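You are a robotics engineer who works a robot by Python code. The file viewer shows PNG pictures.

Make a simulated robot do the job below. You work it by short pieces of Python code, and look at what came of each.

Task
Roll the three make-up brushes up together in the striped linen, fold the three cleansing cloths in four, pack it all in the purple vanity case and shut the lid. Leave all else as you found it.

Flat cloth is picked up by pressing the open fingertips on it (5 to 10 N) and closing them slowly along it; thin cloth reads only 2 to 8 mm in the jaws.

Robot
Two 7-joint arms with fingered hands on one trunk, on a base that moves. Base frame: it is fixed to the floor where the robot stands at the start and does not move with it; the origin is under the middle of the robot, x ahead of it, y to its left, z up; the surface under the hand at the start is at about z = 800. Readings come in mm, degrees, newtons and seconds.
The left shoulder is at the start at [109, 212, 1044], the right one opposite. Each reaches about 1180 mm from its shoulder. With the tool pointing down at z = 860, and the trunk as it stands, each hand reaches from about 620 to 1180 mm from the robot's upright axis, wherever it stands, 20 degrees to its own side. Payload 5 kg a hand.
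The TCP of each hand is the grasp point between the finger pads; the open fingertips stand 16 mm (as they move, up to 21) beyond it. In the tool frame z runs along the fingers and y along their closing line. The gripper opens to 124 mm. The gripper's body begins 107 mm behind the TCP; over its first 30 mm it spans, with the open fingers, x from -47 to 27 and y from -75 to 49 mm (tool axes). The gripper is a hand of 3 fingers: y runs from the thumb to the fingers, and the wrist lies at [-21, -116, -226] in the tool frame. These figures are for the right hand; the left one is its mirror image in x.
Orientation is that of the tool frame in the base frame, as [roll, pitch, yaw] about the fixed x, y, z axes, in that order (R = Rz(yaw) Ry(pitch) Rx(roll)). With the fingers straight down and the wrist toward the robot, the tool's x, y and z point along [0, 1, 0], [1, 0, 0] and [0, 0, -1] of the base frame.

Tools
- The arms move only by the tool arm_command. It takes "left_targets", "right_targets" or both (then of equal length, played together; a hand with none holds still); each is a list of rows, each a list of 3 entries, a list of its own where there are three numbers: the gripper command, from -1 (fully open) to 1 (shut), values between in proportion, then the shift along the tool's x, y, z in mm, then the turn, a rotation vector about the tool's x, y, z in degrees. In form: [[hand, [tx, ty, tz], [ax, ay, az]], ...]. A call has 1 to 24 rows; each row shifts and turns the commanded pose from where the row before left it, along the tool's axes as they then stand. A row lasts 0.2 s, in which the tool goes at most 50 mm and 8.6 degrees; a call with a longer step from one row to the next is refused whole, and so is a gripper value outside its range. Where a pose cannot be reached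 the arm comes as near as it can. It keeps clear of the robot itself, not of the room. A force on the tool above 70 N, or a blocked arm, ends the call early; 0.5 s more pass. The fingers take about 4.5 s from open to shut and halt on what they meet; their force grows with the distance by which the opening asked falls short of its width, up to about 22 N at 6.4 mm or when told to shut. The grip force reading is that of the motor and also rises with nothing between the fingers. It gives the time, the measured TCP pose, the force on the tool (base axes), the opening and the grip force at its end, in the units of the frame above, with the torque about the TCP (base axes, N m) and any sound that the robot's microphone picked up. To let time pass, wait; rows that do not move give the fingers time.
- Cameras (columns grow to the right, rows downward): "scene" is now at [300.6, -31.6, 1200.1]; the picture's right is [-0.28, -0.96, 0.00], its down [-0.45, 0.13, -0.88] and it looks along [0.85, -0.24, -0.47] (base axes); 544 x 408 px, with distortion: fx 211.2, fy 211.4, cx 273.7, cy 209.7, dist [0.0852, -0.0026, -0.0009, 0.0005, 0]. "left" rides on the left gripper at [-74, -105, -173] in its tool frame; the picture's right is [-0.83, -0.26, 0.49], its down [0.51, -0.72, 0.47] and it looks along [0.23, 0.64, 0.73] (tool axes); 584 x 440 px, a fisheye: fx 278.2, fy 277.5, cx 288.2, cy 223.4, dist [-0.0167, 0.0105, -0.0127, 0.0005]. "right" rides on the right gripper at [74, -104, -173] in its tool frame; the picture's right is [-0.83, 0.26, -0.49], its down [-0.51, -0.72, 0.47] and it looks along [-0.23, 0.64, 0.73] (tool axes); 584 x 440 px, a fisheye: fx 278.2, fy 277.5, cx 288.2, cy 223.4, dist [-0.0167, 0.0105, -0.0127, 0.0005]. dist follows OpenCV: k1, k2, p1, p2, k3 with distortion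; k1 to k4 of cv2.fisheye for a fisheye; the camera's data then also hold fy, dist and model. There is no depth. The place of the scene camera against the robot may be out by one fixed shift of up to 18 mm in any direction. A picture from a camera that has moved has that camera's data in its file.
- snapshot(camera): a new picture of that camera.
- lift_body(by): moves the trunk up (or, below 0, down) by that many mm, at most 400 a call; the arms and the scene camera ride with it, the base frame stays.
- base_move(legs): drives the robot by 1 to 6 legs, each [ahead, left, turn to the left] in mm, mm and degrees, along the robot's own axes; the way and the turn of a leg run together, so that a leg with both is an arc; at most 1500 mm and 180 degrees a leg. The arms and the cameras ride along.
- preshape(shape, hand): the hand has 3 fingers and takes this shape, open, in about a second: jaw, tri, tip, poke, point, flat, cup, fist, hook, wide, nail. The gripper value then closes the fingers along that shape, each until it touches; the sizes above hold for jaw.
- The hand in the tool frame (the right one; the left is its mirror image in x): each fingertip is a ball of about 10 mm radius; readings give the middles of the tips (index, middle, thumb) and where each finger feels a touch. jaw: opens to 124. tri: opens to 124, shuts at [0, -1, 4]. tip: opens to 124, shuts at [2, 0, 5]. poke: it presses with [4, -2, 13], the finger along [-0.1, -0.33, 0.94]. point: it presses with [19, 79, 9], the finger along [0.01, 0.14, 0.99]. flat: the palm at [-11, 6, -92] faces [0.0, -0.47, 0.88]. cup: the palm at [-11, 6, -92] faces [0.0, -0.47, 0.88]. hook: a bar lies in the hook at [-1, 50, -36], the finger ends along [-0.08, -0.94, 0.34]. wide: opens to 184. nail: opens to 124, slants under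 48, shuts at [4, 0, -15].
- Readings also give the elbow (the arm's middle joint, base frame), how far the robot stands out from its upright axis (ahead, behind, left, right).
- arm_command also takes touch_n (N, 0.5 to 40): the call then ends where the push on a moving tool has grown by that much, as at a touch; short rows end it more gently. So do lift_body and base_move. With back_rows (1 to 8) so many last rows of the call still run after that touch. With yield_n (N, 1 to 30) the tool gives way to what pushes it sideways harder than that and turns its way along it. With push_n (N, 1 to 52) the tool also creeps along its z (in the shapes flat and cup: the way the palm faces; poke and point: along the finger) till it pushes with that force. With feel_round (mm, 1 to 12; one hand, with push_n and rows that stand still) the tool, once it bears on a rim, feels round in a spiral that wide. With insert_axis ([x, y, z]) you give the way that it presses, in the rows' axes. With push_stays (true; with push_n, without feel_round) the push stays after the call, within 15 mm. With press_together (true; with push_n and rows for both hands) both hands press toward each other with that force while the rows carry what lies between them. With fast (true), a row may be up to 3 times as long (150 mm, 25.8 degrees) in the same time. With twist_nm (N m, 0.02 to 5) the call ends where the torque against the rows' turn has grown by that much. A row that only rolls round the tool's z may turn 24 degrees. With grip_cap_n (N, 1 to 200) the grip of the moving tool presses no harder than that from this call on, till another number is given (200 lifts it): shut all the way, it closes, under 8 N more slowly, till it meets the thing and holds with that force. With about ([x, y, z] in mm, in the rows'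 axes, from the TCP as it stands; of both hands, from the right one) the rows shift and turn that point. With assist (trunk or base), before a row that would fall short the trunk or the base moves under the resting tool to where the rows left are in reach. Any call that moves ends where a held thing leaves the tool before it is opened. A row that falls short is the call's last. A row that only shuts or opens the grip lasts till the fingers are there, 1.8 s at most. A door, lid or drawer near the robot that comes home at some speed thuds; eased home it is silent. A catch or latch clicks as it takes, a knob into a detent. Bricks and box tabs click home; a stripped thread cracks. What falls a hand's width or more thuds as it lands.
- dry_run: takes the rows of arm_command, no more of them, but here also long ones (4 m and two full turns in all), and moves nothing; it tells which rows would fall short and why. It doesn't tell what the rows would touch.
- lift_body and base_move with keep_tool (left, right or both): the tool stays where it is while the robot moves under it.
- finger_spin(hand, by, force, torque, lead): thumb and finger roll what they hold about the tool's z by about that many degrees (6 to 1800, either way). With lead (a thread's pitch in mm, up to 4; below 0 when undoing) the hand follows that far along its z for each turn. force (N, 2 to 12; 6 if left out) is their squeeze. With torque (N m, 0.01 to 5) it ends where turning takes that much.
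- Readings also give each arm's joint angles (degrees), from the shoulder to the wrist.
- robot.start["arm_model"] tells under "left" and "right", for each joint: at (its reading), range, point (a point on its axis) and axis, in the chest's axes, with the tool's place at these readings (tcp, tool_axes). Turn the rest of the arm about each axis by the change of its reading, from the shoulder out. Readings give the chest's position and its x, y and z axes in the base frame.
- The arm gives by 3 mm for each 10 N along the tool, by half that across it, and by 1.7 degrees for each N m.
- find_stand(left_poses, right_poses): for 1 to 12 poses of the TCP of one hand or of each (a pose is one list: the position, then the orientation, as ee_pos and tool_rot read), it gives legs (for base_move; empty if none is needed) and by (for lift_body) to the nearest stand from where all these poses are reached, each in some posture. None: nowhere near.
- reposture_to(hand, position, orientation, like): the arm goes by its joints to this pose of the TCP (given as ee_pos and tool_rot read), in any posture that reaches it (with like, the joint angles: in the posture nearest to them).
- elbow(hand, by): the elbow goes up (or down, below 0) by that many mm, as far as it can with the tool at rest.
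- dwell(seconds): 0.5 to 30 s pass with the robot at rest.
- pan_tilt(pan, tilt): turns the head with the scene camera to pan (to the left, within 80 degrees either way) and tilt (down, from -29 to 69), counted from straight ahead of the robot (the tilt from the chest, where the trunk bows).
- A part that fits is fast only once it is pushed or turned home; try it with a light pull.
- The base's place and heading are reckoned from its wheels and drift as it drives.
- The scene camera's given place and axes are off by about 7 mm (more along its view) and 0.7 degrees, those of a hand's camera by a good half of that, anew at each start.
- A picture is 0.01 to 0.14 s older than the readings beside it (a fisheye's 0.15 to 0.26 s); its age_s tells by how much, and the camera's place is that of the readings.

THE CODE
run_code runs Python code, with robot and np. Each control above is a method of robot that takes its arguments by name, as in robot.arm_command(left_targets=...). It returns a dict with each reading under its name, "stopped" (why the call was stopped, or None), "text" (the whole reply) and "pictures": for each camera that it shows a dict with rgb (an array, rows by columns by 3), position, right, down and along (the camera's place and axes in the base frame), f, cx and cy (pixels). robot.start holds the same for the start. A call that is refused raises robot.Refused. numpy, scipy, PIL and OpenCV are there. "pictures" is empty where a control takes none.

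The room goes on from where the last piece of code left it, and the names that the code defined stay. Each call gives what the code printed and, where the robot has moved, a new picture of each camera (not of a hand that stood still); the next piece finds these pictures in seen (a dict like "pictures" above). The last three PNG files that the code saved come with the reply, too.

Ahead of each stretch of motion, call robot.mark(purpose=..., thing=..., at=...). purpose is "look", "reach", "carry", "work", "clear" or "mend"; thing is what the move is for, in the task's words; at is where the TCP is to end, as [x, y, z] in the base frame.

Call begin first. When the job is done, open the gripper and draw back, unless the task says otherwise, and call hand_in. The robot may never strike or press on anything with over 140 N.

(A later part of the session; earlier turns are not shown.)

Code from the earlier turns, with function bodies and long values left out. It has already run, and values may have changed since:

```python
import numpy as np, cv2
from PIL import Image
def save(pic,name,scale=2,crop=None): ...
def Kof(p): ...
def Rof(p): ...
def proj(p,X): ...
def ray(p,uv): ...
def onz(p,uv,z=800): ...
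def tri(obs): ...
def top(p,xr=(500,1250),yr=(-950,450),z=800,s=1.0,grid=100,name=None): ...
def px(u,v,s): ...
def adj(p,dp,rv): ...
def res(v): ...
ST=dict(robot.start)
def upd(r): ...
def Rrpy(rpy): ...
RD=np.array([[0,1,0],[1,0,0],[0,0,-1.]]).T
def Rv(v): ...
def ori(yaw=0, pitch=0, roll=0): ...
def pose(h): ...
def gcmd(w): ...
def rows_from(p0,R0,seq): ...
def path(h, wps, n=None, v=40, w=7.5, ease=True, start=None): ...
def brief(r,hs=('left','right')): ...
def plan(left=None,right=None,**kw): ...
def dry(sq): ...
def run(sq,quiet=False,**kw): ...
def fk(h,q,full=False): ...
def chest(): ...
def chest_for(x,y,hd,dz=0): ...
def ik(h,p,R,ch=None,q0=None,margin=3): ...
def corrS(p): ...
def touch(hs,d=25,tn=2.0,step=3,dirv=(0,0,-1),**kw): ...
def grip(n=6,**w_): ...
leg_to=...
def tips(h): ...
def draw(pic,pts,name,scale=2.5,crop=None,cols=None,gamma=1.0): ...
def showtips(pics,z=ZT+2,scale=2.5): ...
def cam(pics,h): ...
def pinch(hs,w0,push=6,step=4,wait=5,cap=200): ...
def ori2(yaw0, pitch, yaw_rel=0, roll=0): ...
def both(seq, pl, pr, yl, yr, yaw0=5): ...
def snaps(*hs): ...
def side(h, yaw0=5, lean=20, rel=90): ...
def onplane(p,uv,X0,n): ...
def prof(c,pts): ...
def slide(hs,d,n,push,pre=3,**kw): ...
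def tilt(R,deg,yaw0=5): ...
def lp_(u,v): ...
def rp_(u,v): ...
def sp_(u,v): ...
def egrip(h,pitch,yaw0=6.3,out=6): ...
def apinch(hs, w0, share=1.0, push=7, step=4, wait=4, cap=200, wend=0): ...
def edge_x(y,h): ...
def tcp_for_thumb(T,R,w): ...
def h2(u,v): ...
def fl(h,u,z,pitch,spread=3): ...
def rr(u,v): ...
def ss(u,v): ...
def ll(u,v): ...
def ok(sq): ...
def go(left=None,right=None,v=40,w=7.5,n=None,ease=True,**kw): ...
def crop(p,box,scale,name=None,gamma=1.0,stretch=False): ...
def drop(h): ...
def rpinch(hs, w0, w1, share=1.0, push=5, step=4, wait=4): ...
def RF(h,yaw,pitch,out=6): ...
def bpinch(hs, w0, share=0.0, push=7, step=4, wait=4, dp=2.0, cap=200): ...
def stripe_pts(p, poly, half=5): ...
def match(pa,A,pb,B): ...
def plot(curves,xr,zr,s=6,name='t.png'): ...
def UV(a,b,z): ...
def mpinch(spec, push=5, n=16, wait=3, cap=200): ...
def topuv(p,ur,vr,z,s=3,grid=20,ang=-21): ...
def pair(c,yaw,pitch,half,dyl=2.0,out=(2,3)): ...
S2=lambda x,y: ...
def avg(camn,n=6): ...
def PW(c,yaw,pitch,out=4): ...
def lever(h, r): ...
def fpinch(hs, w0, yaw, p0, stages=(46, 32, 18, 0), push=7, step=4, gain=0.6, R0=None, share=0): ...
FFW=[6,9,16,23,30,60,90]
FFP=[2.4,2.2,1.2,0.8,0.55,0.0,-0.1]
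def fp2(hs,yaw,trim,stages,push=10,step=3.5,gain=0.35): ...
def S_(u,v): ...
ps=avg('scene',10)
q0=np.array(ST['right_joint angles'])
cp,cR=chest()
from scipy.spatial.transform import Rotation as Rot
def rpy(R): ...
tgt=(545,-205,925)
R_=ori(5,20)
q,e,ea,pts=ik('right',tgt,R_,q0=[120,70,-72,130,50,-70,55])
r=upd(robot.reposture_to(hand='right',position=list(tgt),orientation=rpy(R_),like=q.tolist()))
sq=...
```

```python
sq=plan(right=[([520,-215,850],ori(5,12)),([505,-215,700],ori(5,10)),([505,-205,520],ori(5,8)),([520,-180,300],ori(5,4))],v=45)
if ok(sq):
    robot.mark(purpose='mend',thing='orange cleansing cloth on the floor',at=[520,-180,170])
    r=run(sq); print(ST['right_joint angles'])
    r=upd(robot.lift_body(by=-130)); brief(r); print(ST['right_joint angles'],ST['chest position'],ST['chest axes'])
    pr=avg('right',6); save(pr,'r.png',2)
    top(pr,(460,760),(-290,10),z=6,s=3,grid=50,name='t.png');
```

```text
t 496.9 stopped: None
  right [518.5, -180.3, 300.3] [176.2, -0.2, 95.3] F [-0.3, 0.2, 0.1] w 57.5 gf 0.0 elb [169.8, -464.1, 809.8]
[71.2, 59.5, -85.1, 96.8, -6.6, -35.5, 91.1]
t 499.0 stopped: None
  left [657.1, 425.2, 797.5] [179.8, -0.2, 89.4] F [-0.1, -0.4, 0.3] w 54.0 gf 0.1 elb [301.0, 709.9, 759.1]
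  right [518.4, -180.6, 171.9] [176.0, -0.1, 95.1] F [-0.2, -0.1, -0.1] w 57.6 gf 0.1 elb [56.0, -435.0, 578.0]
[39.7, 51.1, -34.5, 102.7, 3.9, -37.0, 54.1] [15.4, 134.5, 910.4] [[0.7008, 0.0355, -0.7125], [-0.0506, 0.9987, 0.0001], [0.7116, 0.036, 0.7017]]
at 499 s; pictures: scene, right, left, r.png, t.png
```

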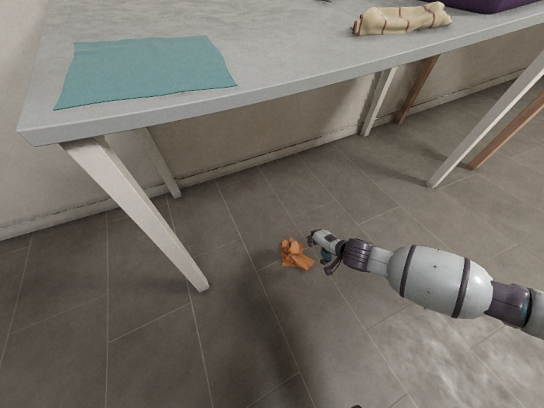

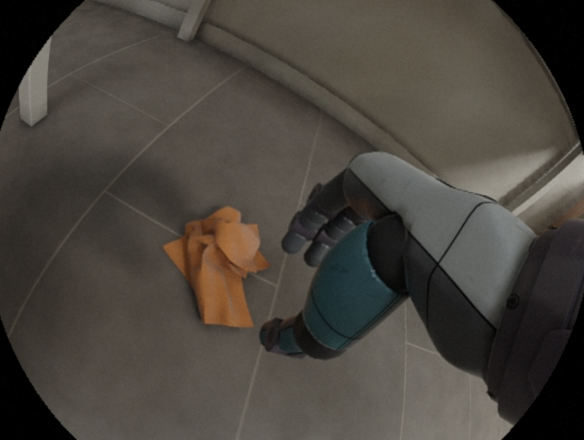

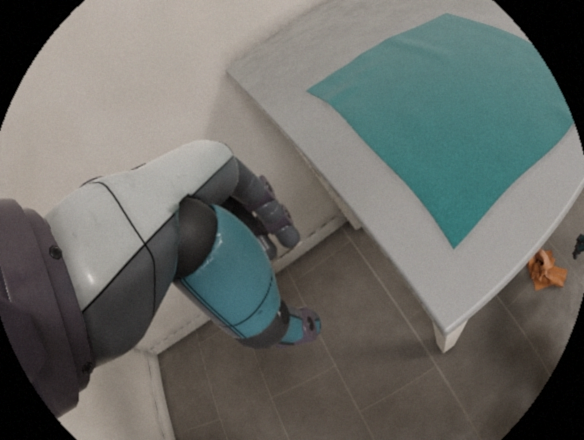

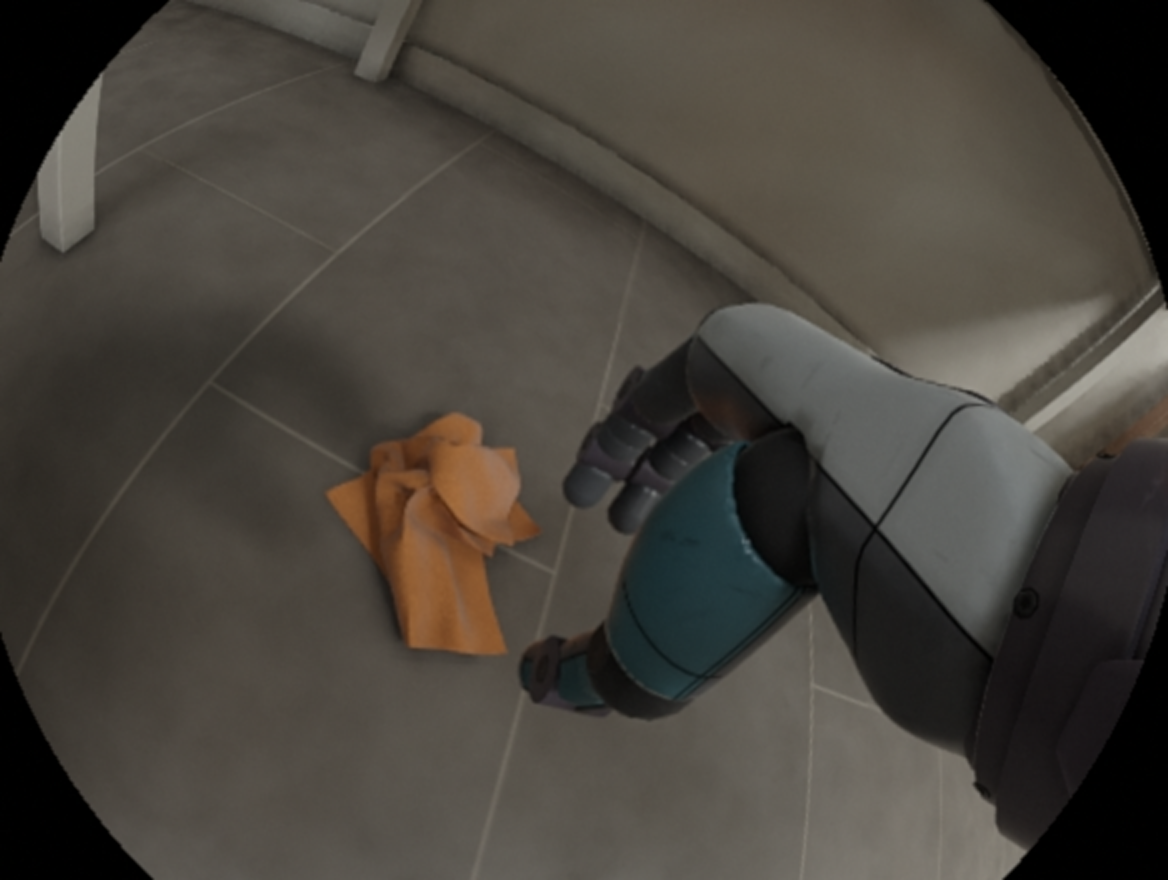

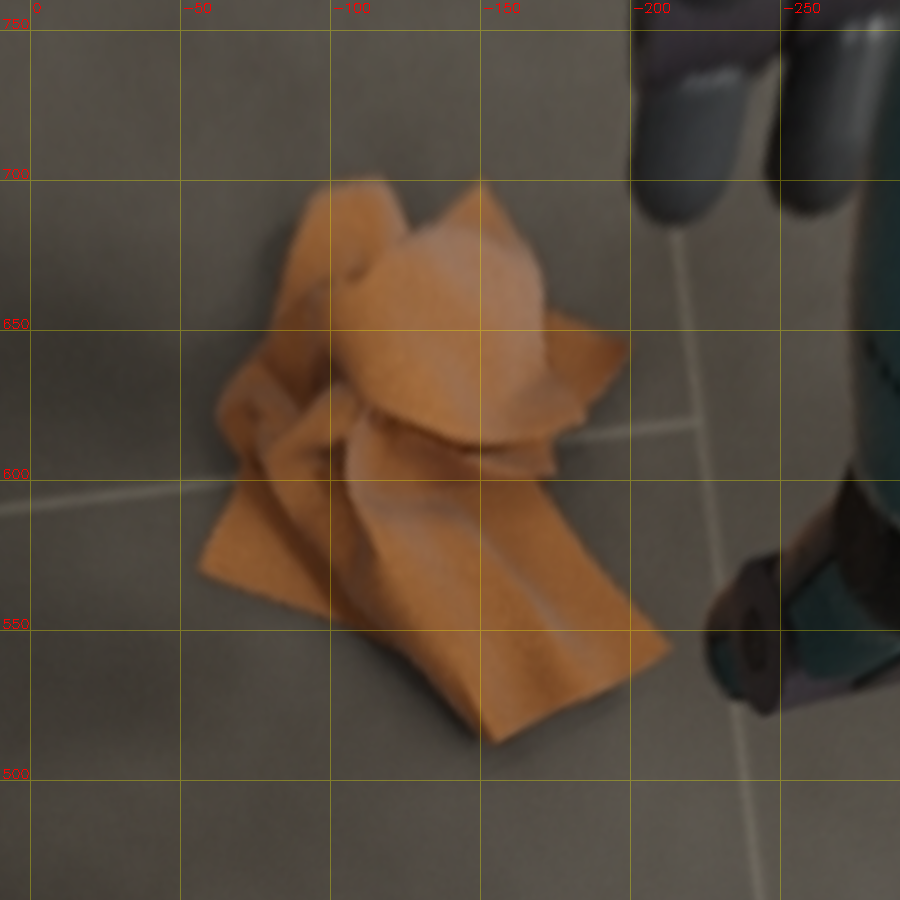

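```python
Rg=ori(-54,0); G=np.array([551,-163,0.])
robot.mark(purpose='mend',thing='orange cleansing cloth on the floor',at=[551,-163,18])
r=go(right=[(G+[-8,-4,95],ori(-38,1),gcmd(92)),(G+[0,0,45],Rg)])
r=touch('right',d=36,tn=2.5,step=4)
print(tips('right'),ST['right_joint angles'])
pr=avg('right',4); save(pr,'r.png',2)
```

```text
t 501.4 stopped: None
  right [551.3, -163.2, 43.4] [-179.9, -0.1, 35.8] F [0.1, -0.2, 0.0] w 93.0 gf 0.1 elb [75.2, -207.1, 436.0]
t 503.7 stopped: stopped in row 9 (right hand): the force on the tool changed by as much as was asked; the commanded pose now lies on the row's line, as far along as the tool got
  right [551.3, -163.0, 15.1] [179.9, 0.0, 35.9] F [-0.2, 0.3, 0.5] w 93.0 gf 0.1 elb [84.1, -196.0, 434.0]
[[ 590.5 -202.9   10.4]
 [ 571.2 -217.9   10.6]
 [ 517.9 -117.    11.6]] [46.0, 16.3, -20.8, 73.2, -23.8, -62.5, 89.6]
at 504 s; pictures: scene, right, r.png
```

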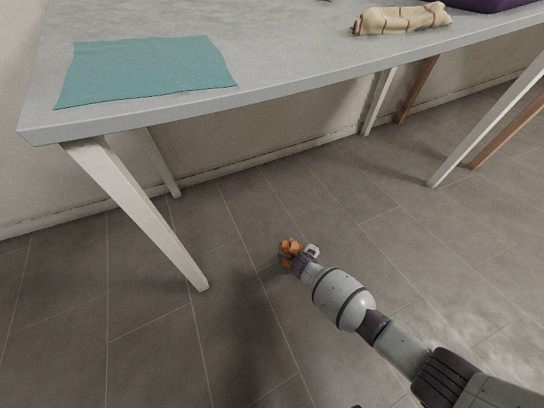

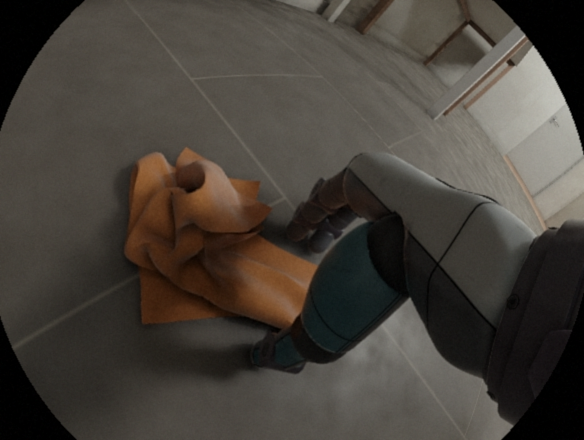

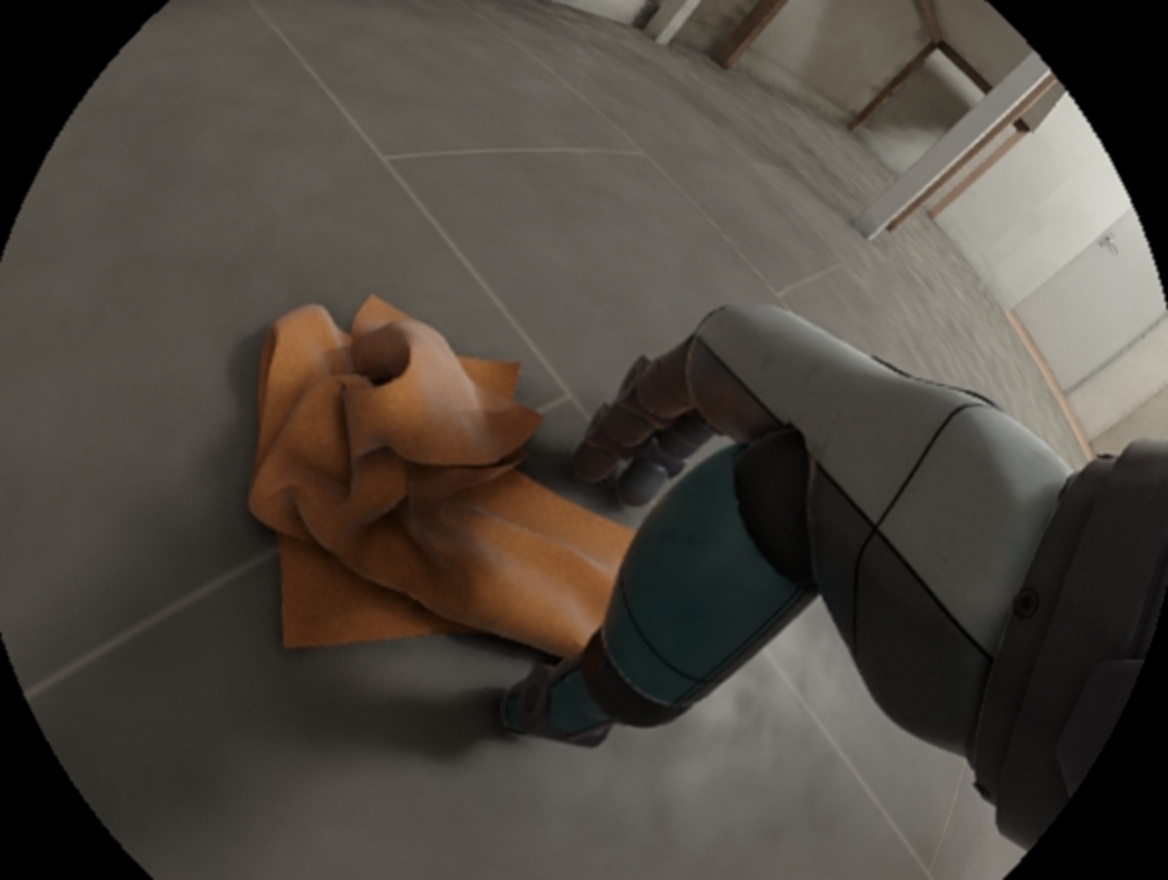

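```python
p_,R_=pose('right')
ws=[92,92]+list(np.arange(86,5,-5.5))+[0,0]
r=run({'right':[(p_,ori(-54,np.interp(x,FFW,FFP)*0.5-0.3),gcmd(x)) for x in ws]},push_n=4)
print(r['right_fingertips'])
pr=avg('right',4); save(pr,'r.png',2)
```

```text
t 511.2 stopped: None
  right [551.6, -162.5, 13.6] [179.2, -0.1, 35.9] F [-3.0, 0.3, 7.3] w 11.4 gf 21.7 elb [84.0, -192.9, 433.1]
[[8.5, 13.6, 4.1], [-15.6, 10.7, 2.2], [0.5, -6.4, 0.7]]
at 511 s; pictures: scene, right, r.png
```

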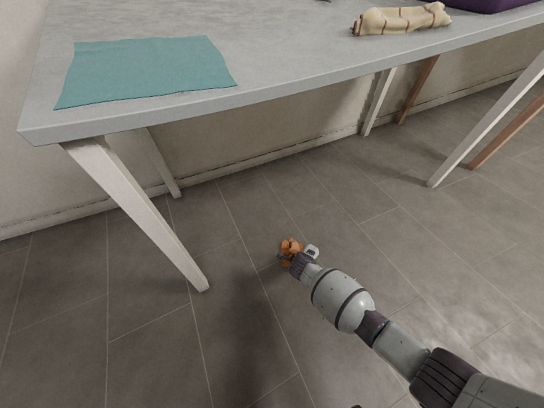

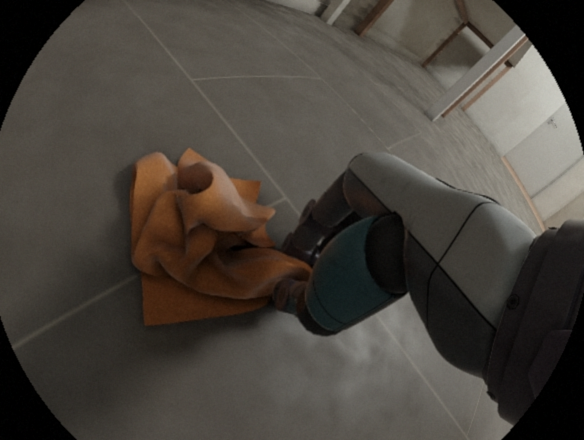

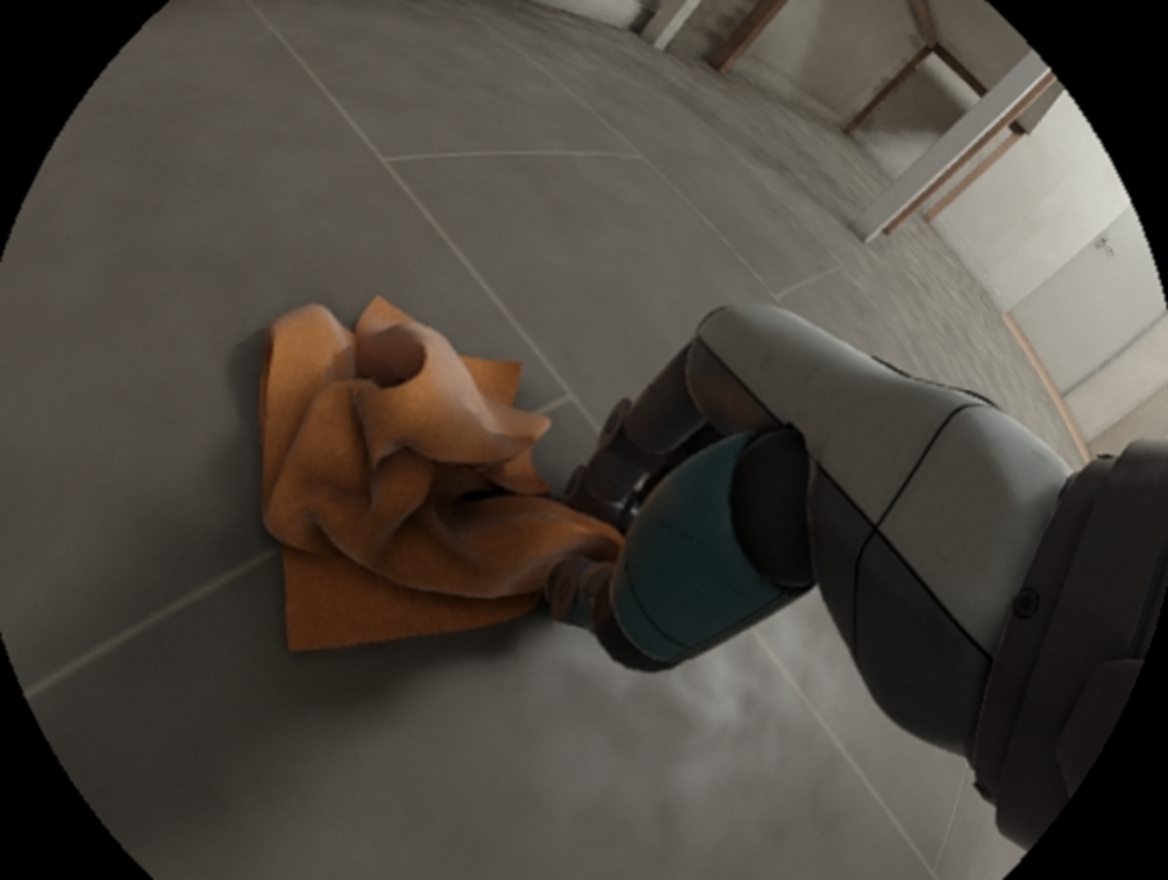

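```python
p_,R_=pose('right')
robot.mark(purpose='mend',thing='orange cleansing cloth',at=[515,-200,530])
r=go(right=[(p_+[3,3,40],R_),([555,-155,150],ori(-45,0)),([520,-195,400],ori(0,5))],v=32)
if not r['stopped']:
    r=upd(robot.lift_body(by=130)); brief(r); print(ST['chest position'])
ps=avg('scene',5); save(ps,'s.png',2)
```

```text
t 514.5 stopped: None
  right [520.8, -194.0, 397.2] [175.0, 0.1, 90.2] F [0.4, 0.2, -0.7] w 6.0 gf 22.3 elb [34.1, -483.0, 642.0]
t 516.9 stopped: None
  left [658.6, 424.5, 924.8] [179.9, -0.4, 89.3] F [-0.2, -0.4, 0.1] w 54.0 gf 0.1 elb [291.0, 659.0, 855.0]
  right [520.7, -195.1, 526.0] [175.3, -0.1, 90.2] F [0.0, -0.1, -0.3] w 6.0 gf 22.0 elb [-5.1, -421.1, 703.1]
[-25.5, 132.3, 1051.3]
at 519 s; pictures: scene, right, left, s.png
```

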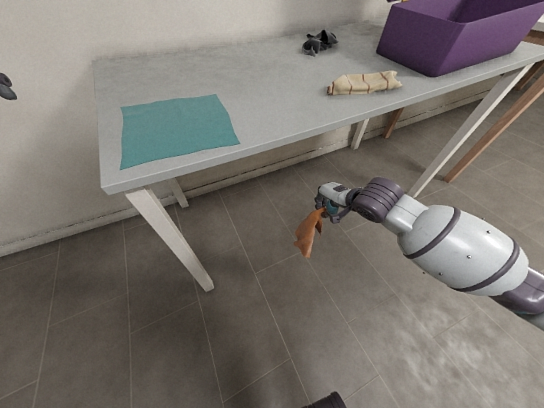

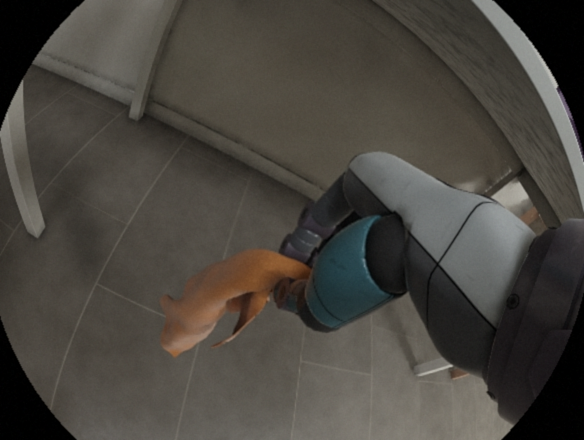

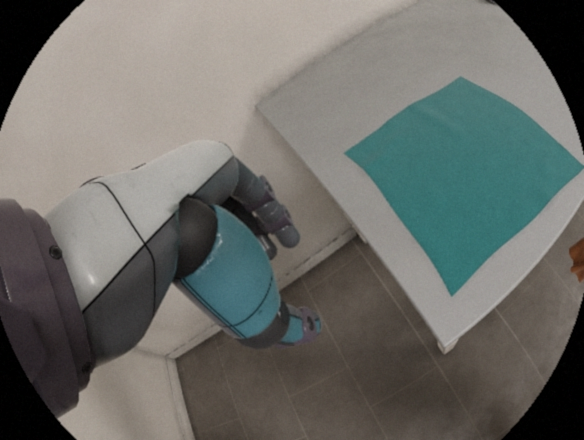

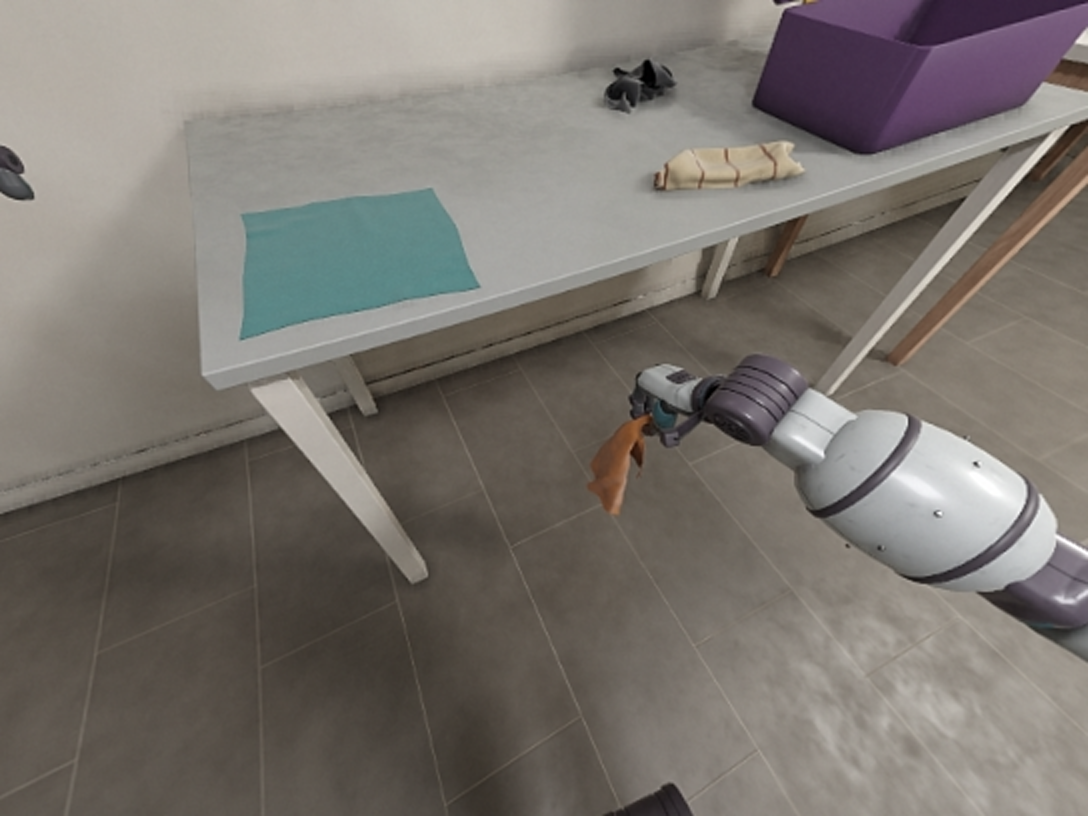

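```python
sq=plan(right=[([535,-205,750],ori(0,8)),([545,-200,950],ori(2,12)),([620,-175,1120],ori(5,18)),([790,-135,1150],ori(6,20))],v=38)
if ok(sq):
    robot.mark(purpose='mend',thing='orange cleansing cloth',at=[790,-135,1150])
    r=run(sq); print(ST['right_joint angles'])
    if not r['stopped']:
        upd(robot.pan_tilt(pan=0,tilt=24))
        r=upd(robot.base_move(legs=[leg_to(-110,-210,6.3)],keep_tool='right')); brief(r); print(ST['robot x, y, heading'],ST['right_joint angles'])
ps=avg('scene',5); save(ps,'s.png',2)
```

```text
t 524.4 stopped: None
  right [788.8, -132.3, 1152.4] [160.0, 0.3, 96.0] F [0.5, 0.4, -0.2] w 6.0 gf 22.0 elb [391.1, -350.1, 980.1]
[115.0, 39.5, -29.1, 94.8, 45.6, -92.4, 23.5]
t 533.3 stopped: None
  left [649.0, 133.7, 925.8] [179.8, -0.5, 92.2] F [-0.6, -0.1, 0.2] w 54.0 gf 0.1 elb [270.1, 349.8, 855.9]
  right [787.8, -131.4, 1152.1] [159.7, 0.5, 95.6] F [0.3, 0.0, -0.4] w 6.0 gf 22.4 elb [491.8, -468.2, 1015.0]
[-111.7, -204.1, 5.8] [122.3, 16.6, -43.4, 91.9, 29.8, -100.5, 42.4]
at 535 s; pictures: scene, right, left, s.png
```

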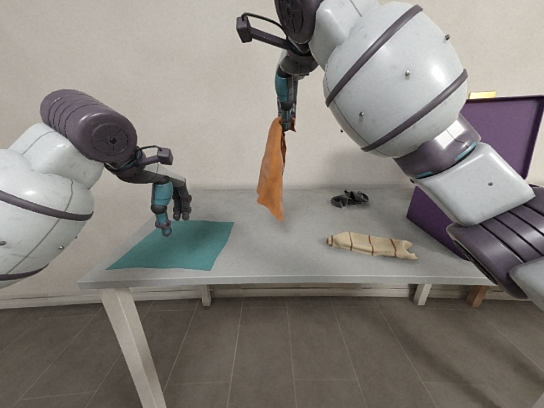

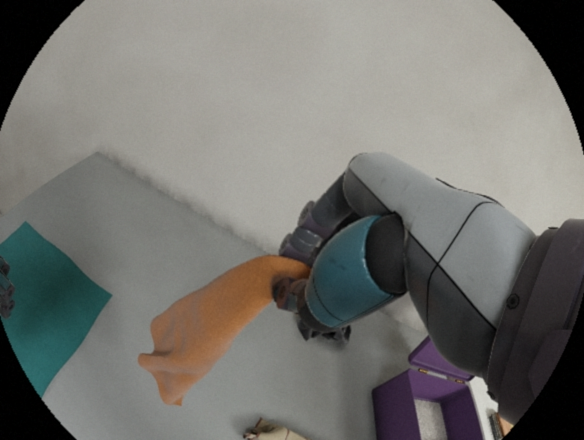

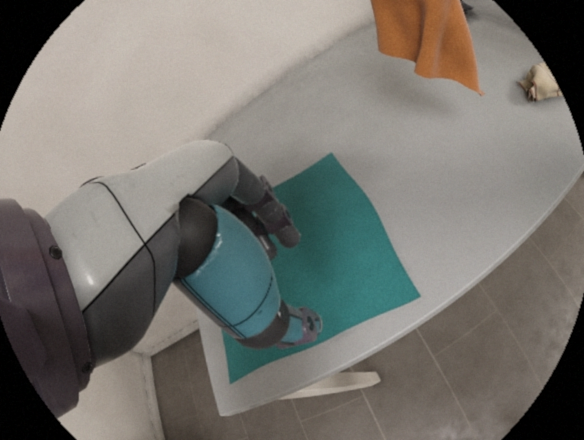

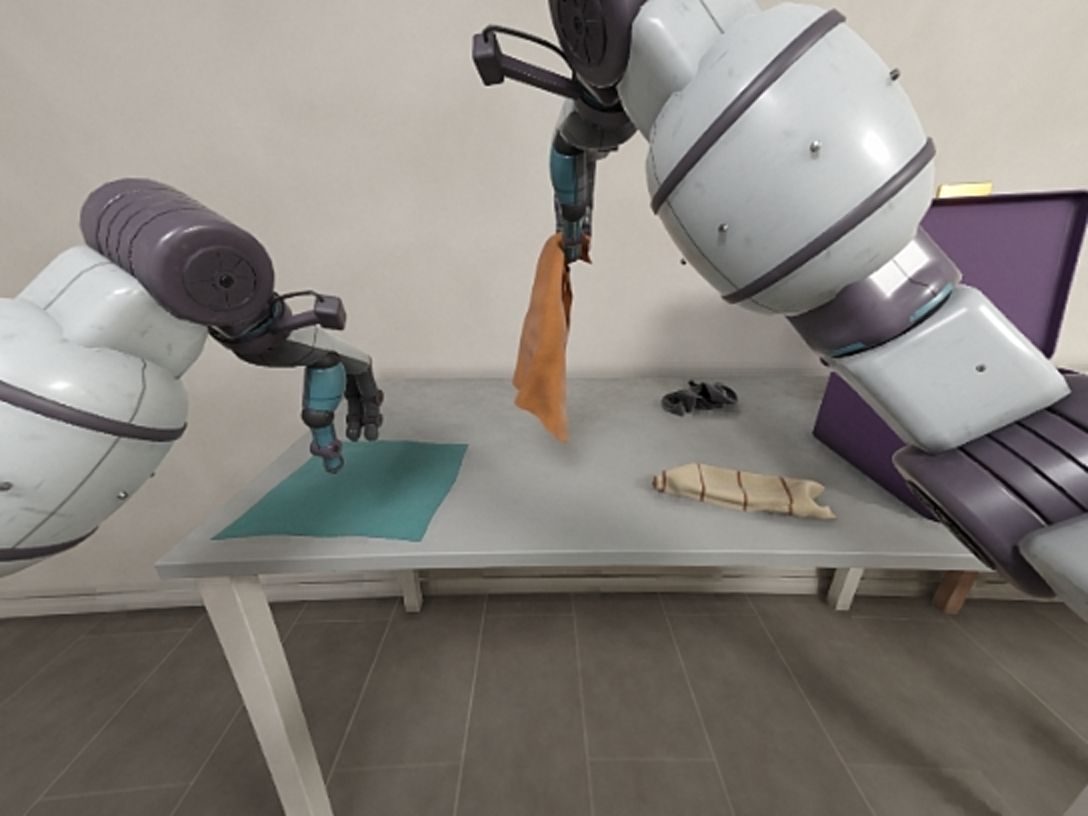

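```python
ps=avg('scene',12); pl=avg('left',8); pr=avg('right',8)
a=crop(ps,(235,105,315,230),7,gamma=0.85); b=crop(pl,(360,0,500,125),7,gamma=0.85)
Image.fromarray(np.hstack([a,b])).save('a.png')
crop(pr,(120,235,330,420),5,'b.png',gamma=0.85)
print(tri([(pl,(483,95)),(pr,(181,405)),(ps,(283,220))]))
print(tri([(pl,(415,72)),(pr,(138,360)),(ps,(257,201))]))
print(tri([(pl,(380,52)),(pr,(151,322)),(ps,(256,191))]))
```

```text
(array([ 749.4, -138.3,  889.1]), [2.2, 2.1, 3.7])
(array([756.9, -59.8, 946.9]), [3.1, 3.7, 4.3])
(array([806. , -49.5, 959.1]), [0.8, 3.4, 3.4])
at 535 s; pictures: a.png, b.png
```

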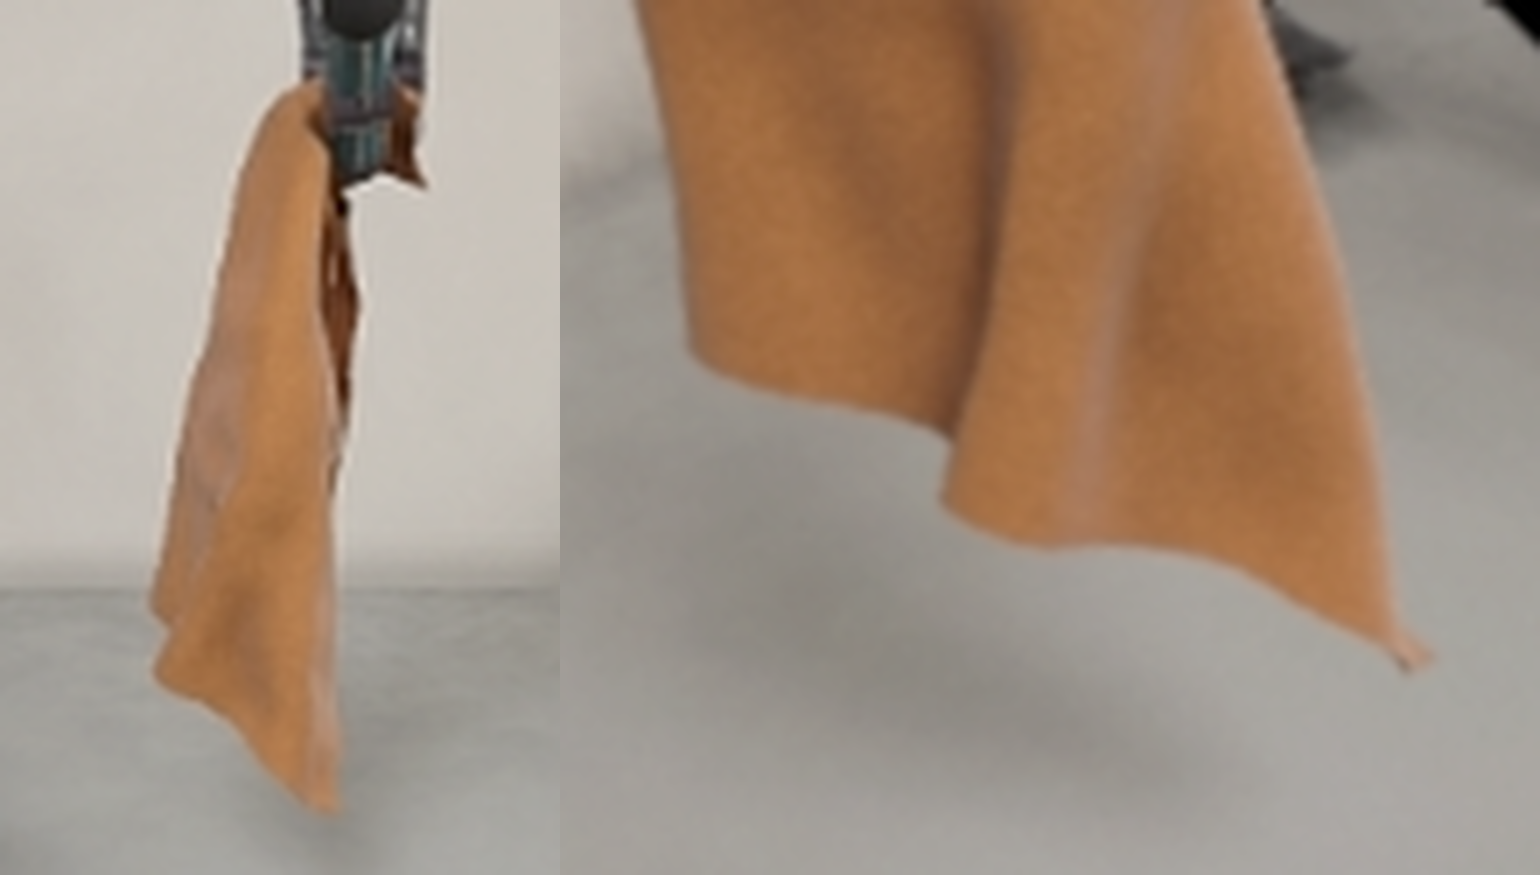

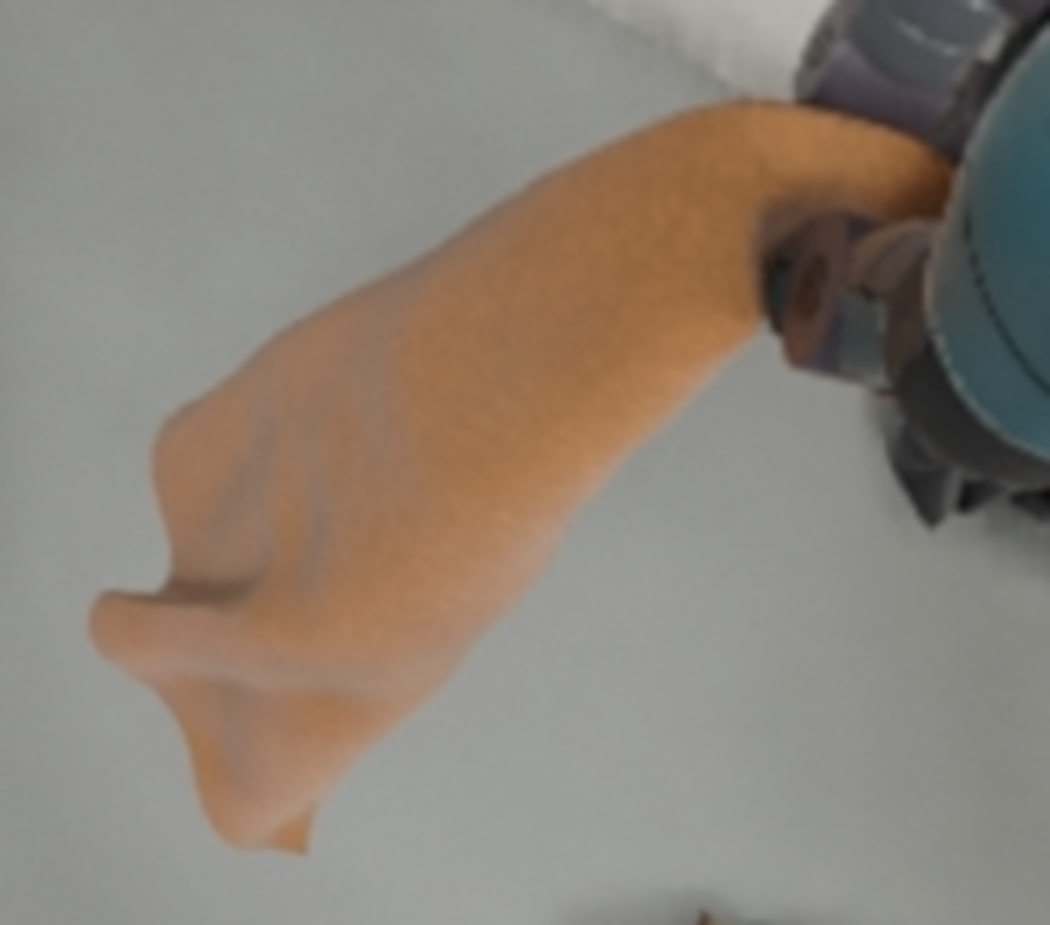

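```python
def HS(h,yaw,tilt,pitch=0):
    # tilt 0: fingers down; 90: fingers point inward, level; above 90: upward
    s=-1 if h=='left' else 1
    return Rv([0,0,yaw])@Rv([s*tilt,0,0])@Rv([0,-pitch,0])@RD
print(HS('left',0,90).round(2))
for z,pt in ((1240,28),(1290,35)):
    q,e,ea,pts=ik('right',(790,-131,z),ori(6,pt)); print('R',z,q.round(),round(e,1),round(ea,1),pts[3].round())
for tilt in (90,110,130):
  for yaw in (0,20):
    q,e,ea,pts=ik('left',(751,-123,1020),HS('left',yaw,tilt)); print('L',tilt,yaw,q.round(),round(e,1),round(ea,1),pts[3].round(),pts[5].round())
```

```text
[[ 0.  1.  0.]
 [ 0.  0. -1.]
 [-1.  0. -0.]]
R 1240 [128.  16. -42.  90.  28. -98.  41.] 0.0 0.0 [ 493. -462. 1061.]
R 1290 [130.  16. -43.  90.  25. -94.  41.] 0.0 0.0 [ 492. -463. 1080.]
L 90 0 [ 79.   4.  -2.  96.  70. -67.  52.] 0.0 0.0 [308.  86. 701.] [635. 102. 999.]
L 90 20 [ 73.  -1.  -3. 109.  42. -61.  67.] 0.0 0.0 [274.  39. 665.] [565.  49. 999.]
L 110 0 [ 73.  -5.   4.  95.  77. -59.  49.] 0.0 0.0 [279.  13. 669.] [635.  82. 923.]
L 110 20 [ 67. -10.   2. 106.  53. -46.  59.] 0.0 0.0 [236. -37. 642.] [572.  30. 923.]
L 130 0 [ 69. -15.  10.  93.  86. -53.  44.] 0.0 0.0 [254. -73. 661.] [635.  36. 859.]
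L 130 20 [ 63. -19.   6. 101.  74. -35.  42.] 0.0 0.0 [ 213. -109.  643.] [588. -13. 859.]
at 535 s; pictures: none, as the robot has not moved
```

```python
RLg=HS('left',12,110)
Pg=np.array([752,-124,1030.])
sq=plan(right=[([790,-131,1262],ori(6,28))],left=[([690,70,985],HS('left',8,50),gcmd(52)),(Pg-RLg[:,2]*85,RLg)],w=8)
print(len(sq['left']))
if ok(sq):
    robot.mark(purpose='mend',thing='orange cleansing cloth',at=(Pg-RLg[:,2]*85).round().tolist())
    r=run(sq); print(ST['left_joint angles'])
ps=avg('scene',10); pl=avg('left',6); pr=avg('right',6)
save(ps,'s.png',2); save(pl,'l.png',2)
```

```text
16
t 538.5 stopped: None
  left [735.3, -45.7, 1000.9] [-0.6, 70.1, -78.2] F [-1.6, 0.7, -0.7] w 51.4 gf 0.0 elb [222.1, 120.1, 640.9]
  right [790.0, -131.4, 1261.9] [152.0, -0.2, 95.9] F [0.3, 0.1, -0.2] w 6.0 gf 22.1 elb [492.9, -456.2, 1077.2]
[66.8, 9.3, -2.1, 103.2, 77.2, -42.3, 57.1]
at 540 s; pictures: scene, right, left, s.png, l.png
```

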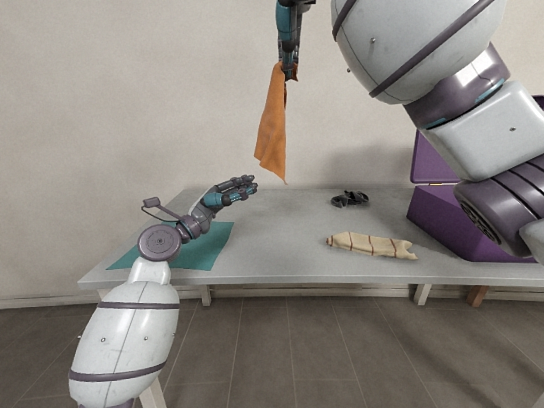

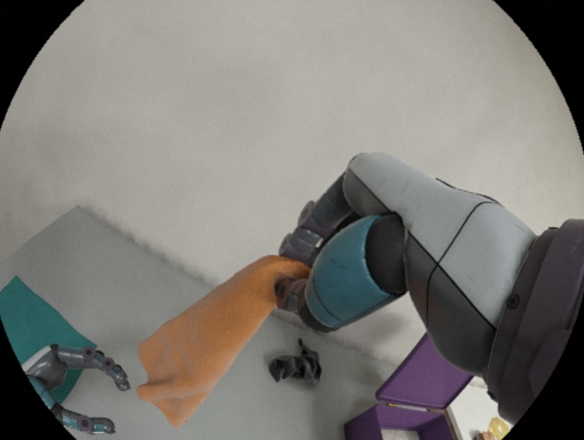

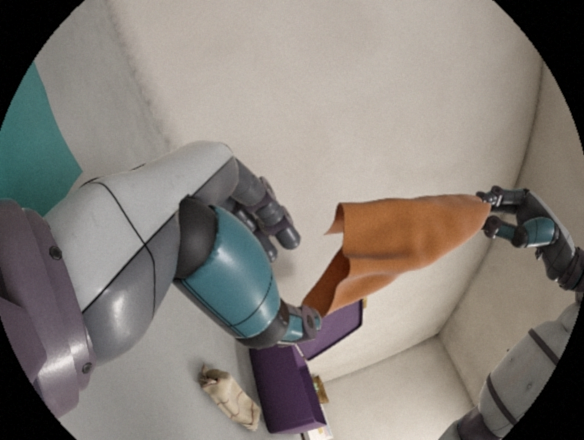

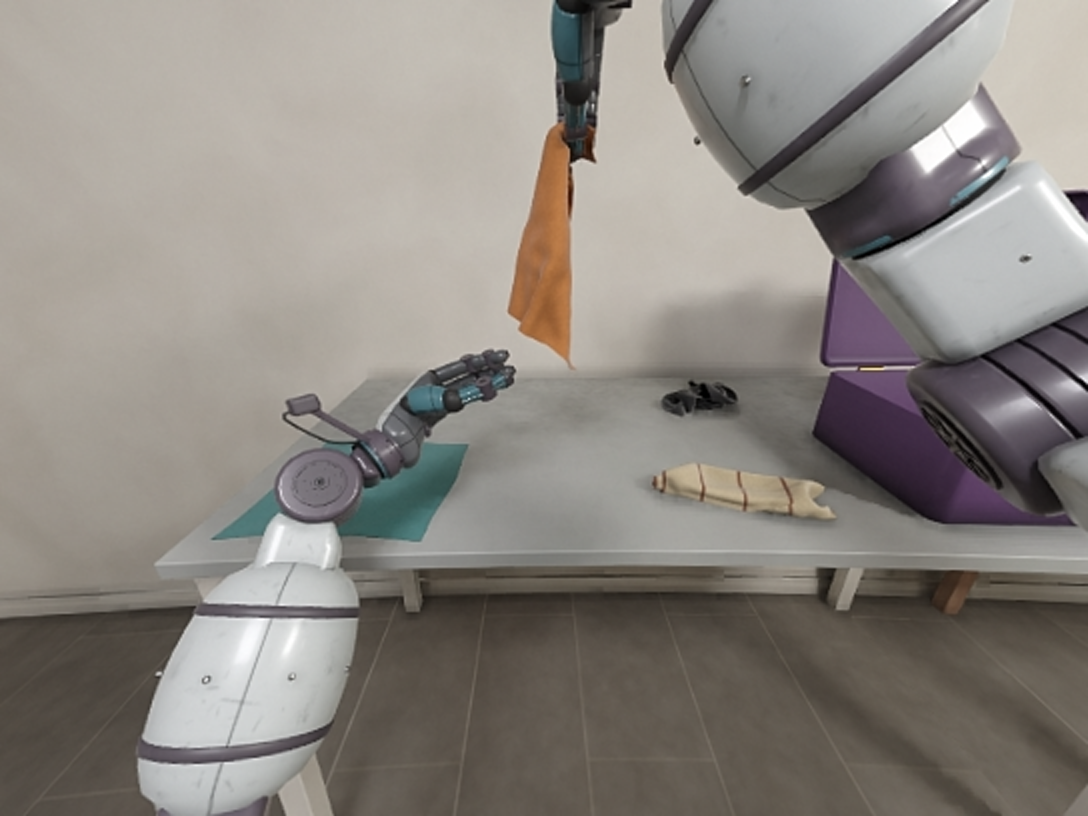

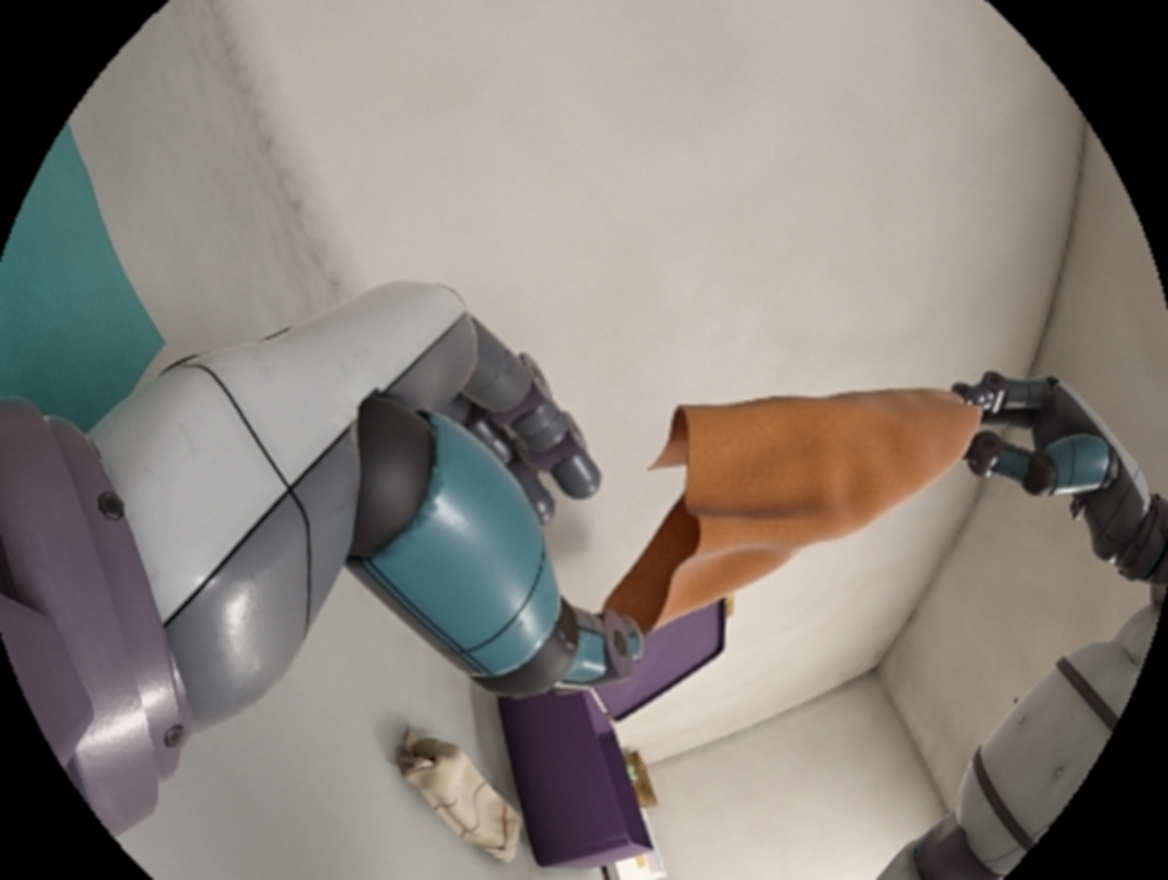

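```python
a=crop(ps,(245,130,305,195),13,gamma=0.85); b=crop(pl,(285,190,385,335),845/145,gamma=0.7)
Image.fromarray(np.hstack([a,b[:845]])).save('a.png')
crop(pr,(120,320,240,440),8,'b.png',gamma=0.8)
```

```text
at 540 s; pictures: a.png, b.png
```

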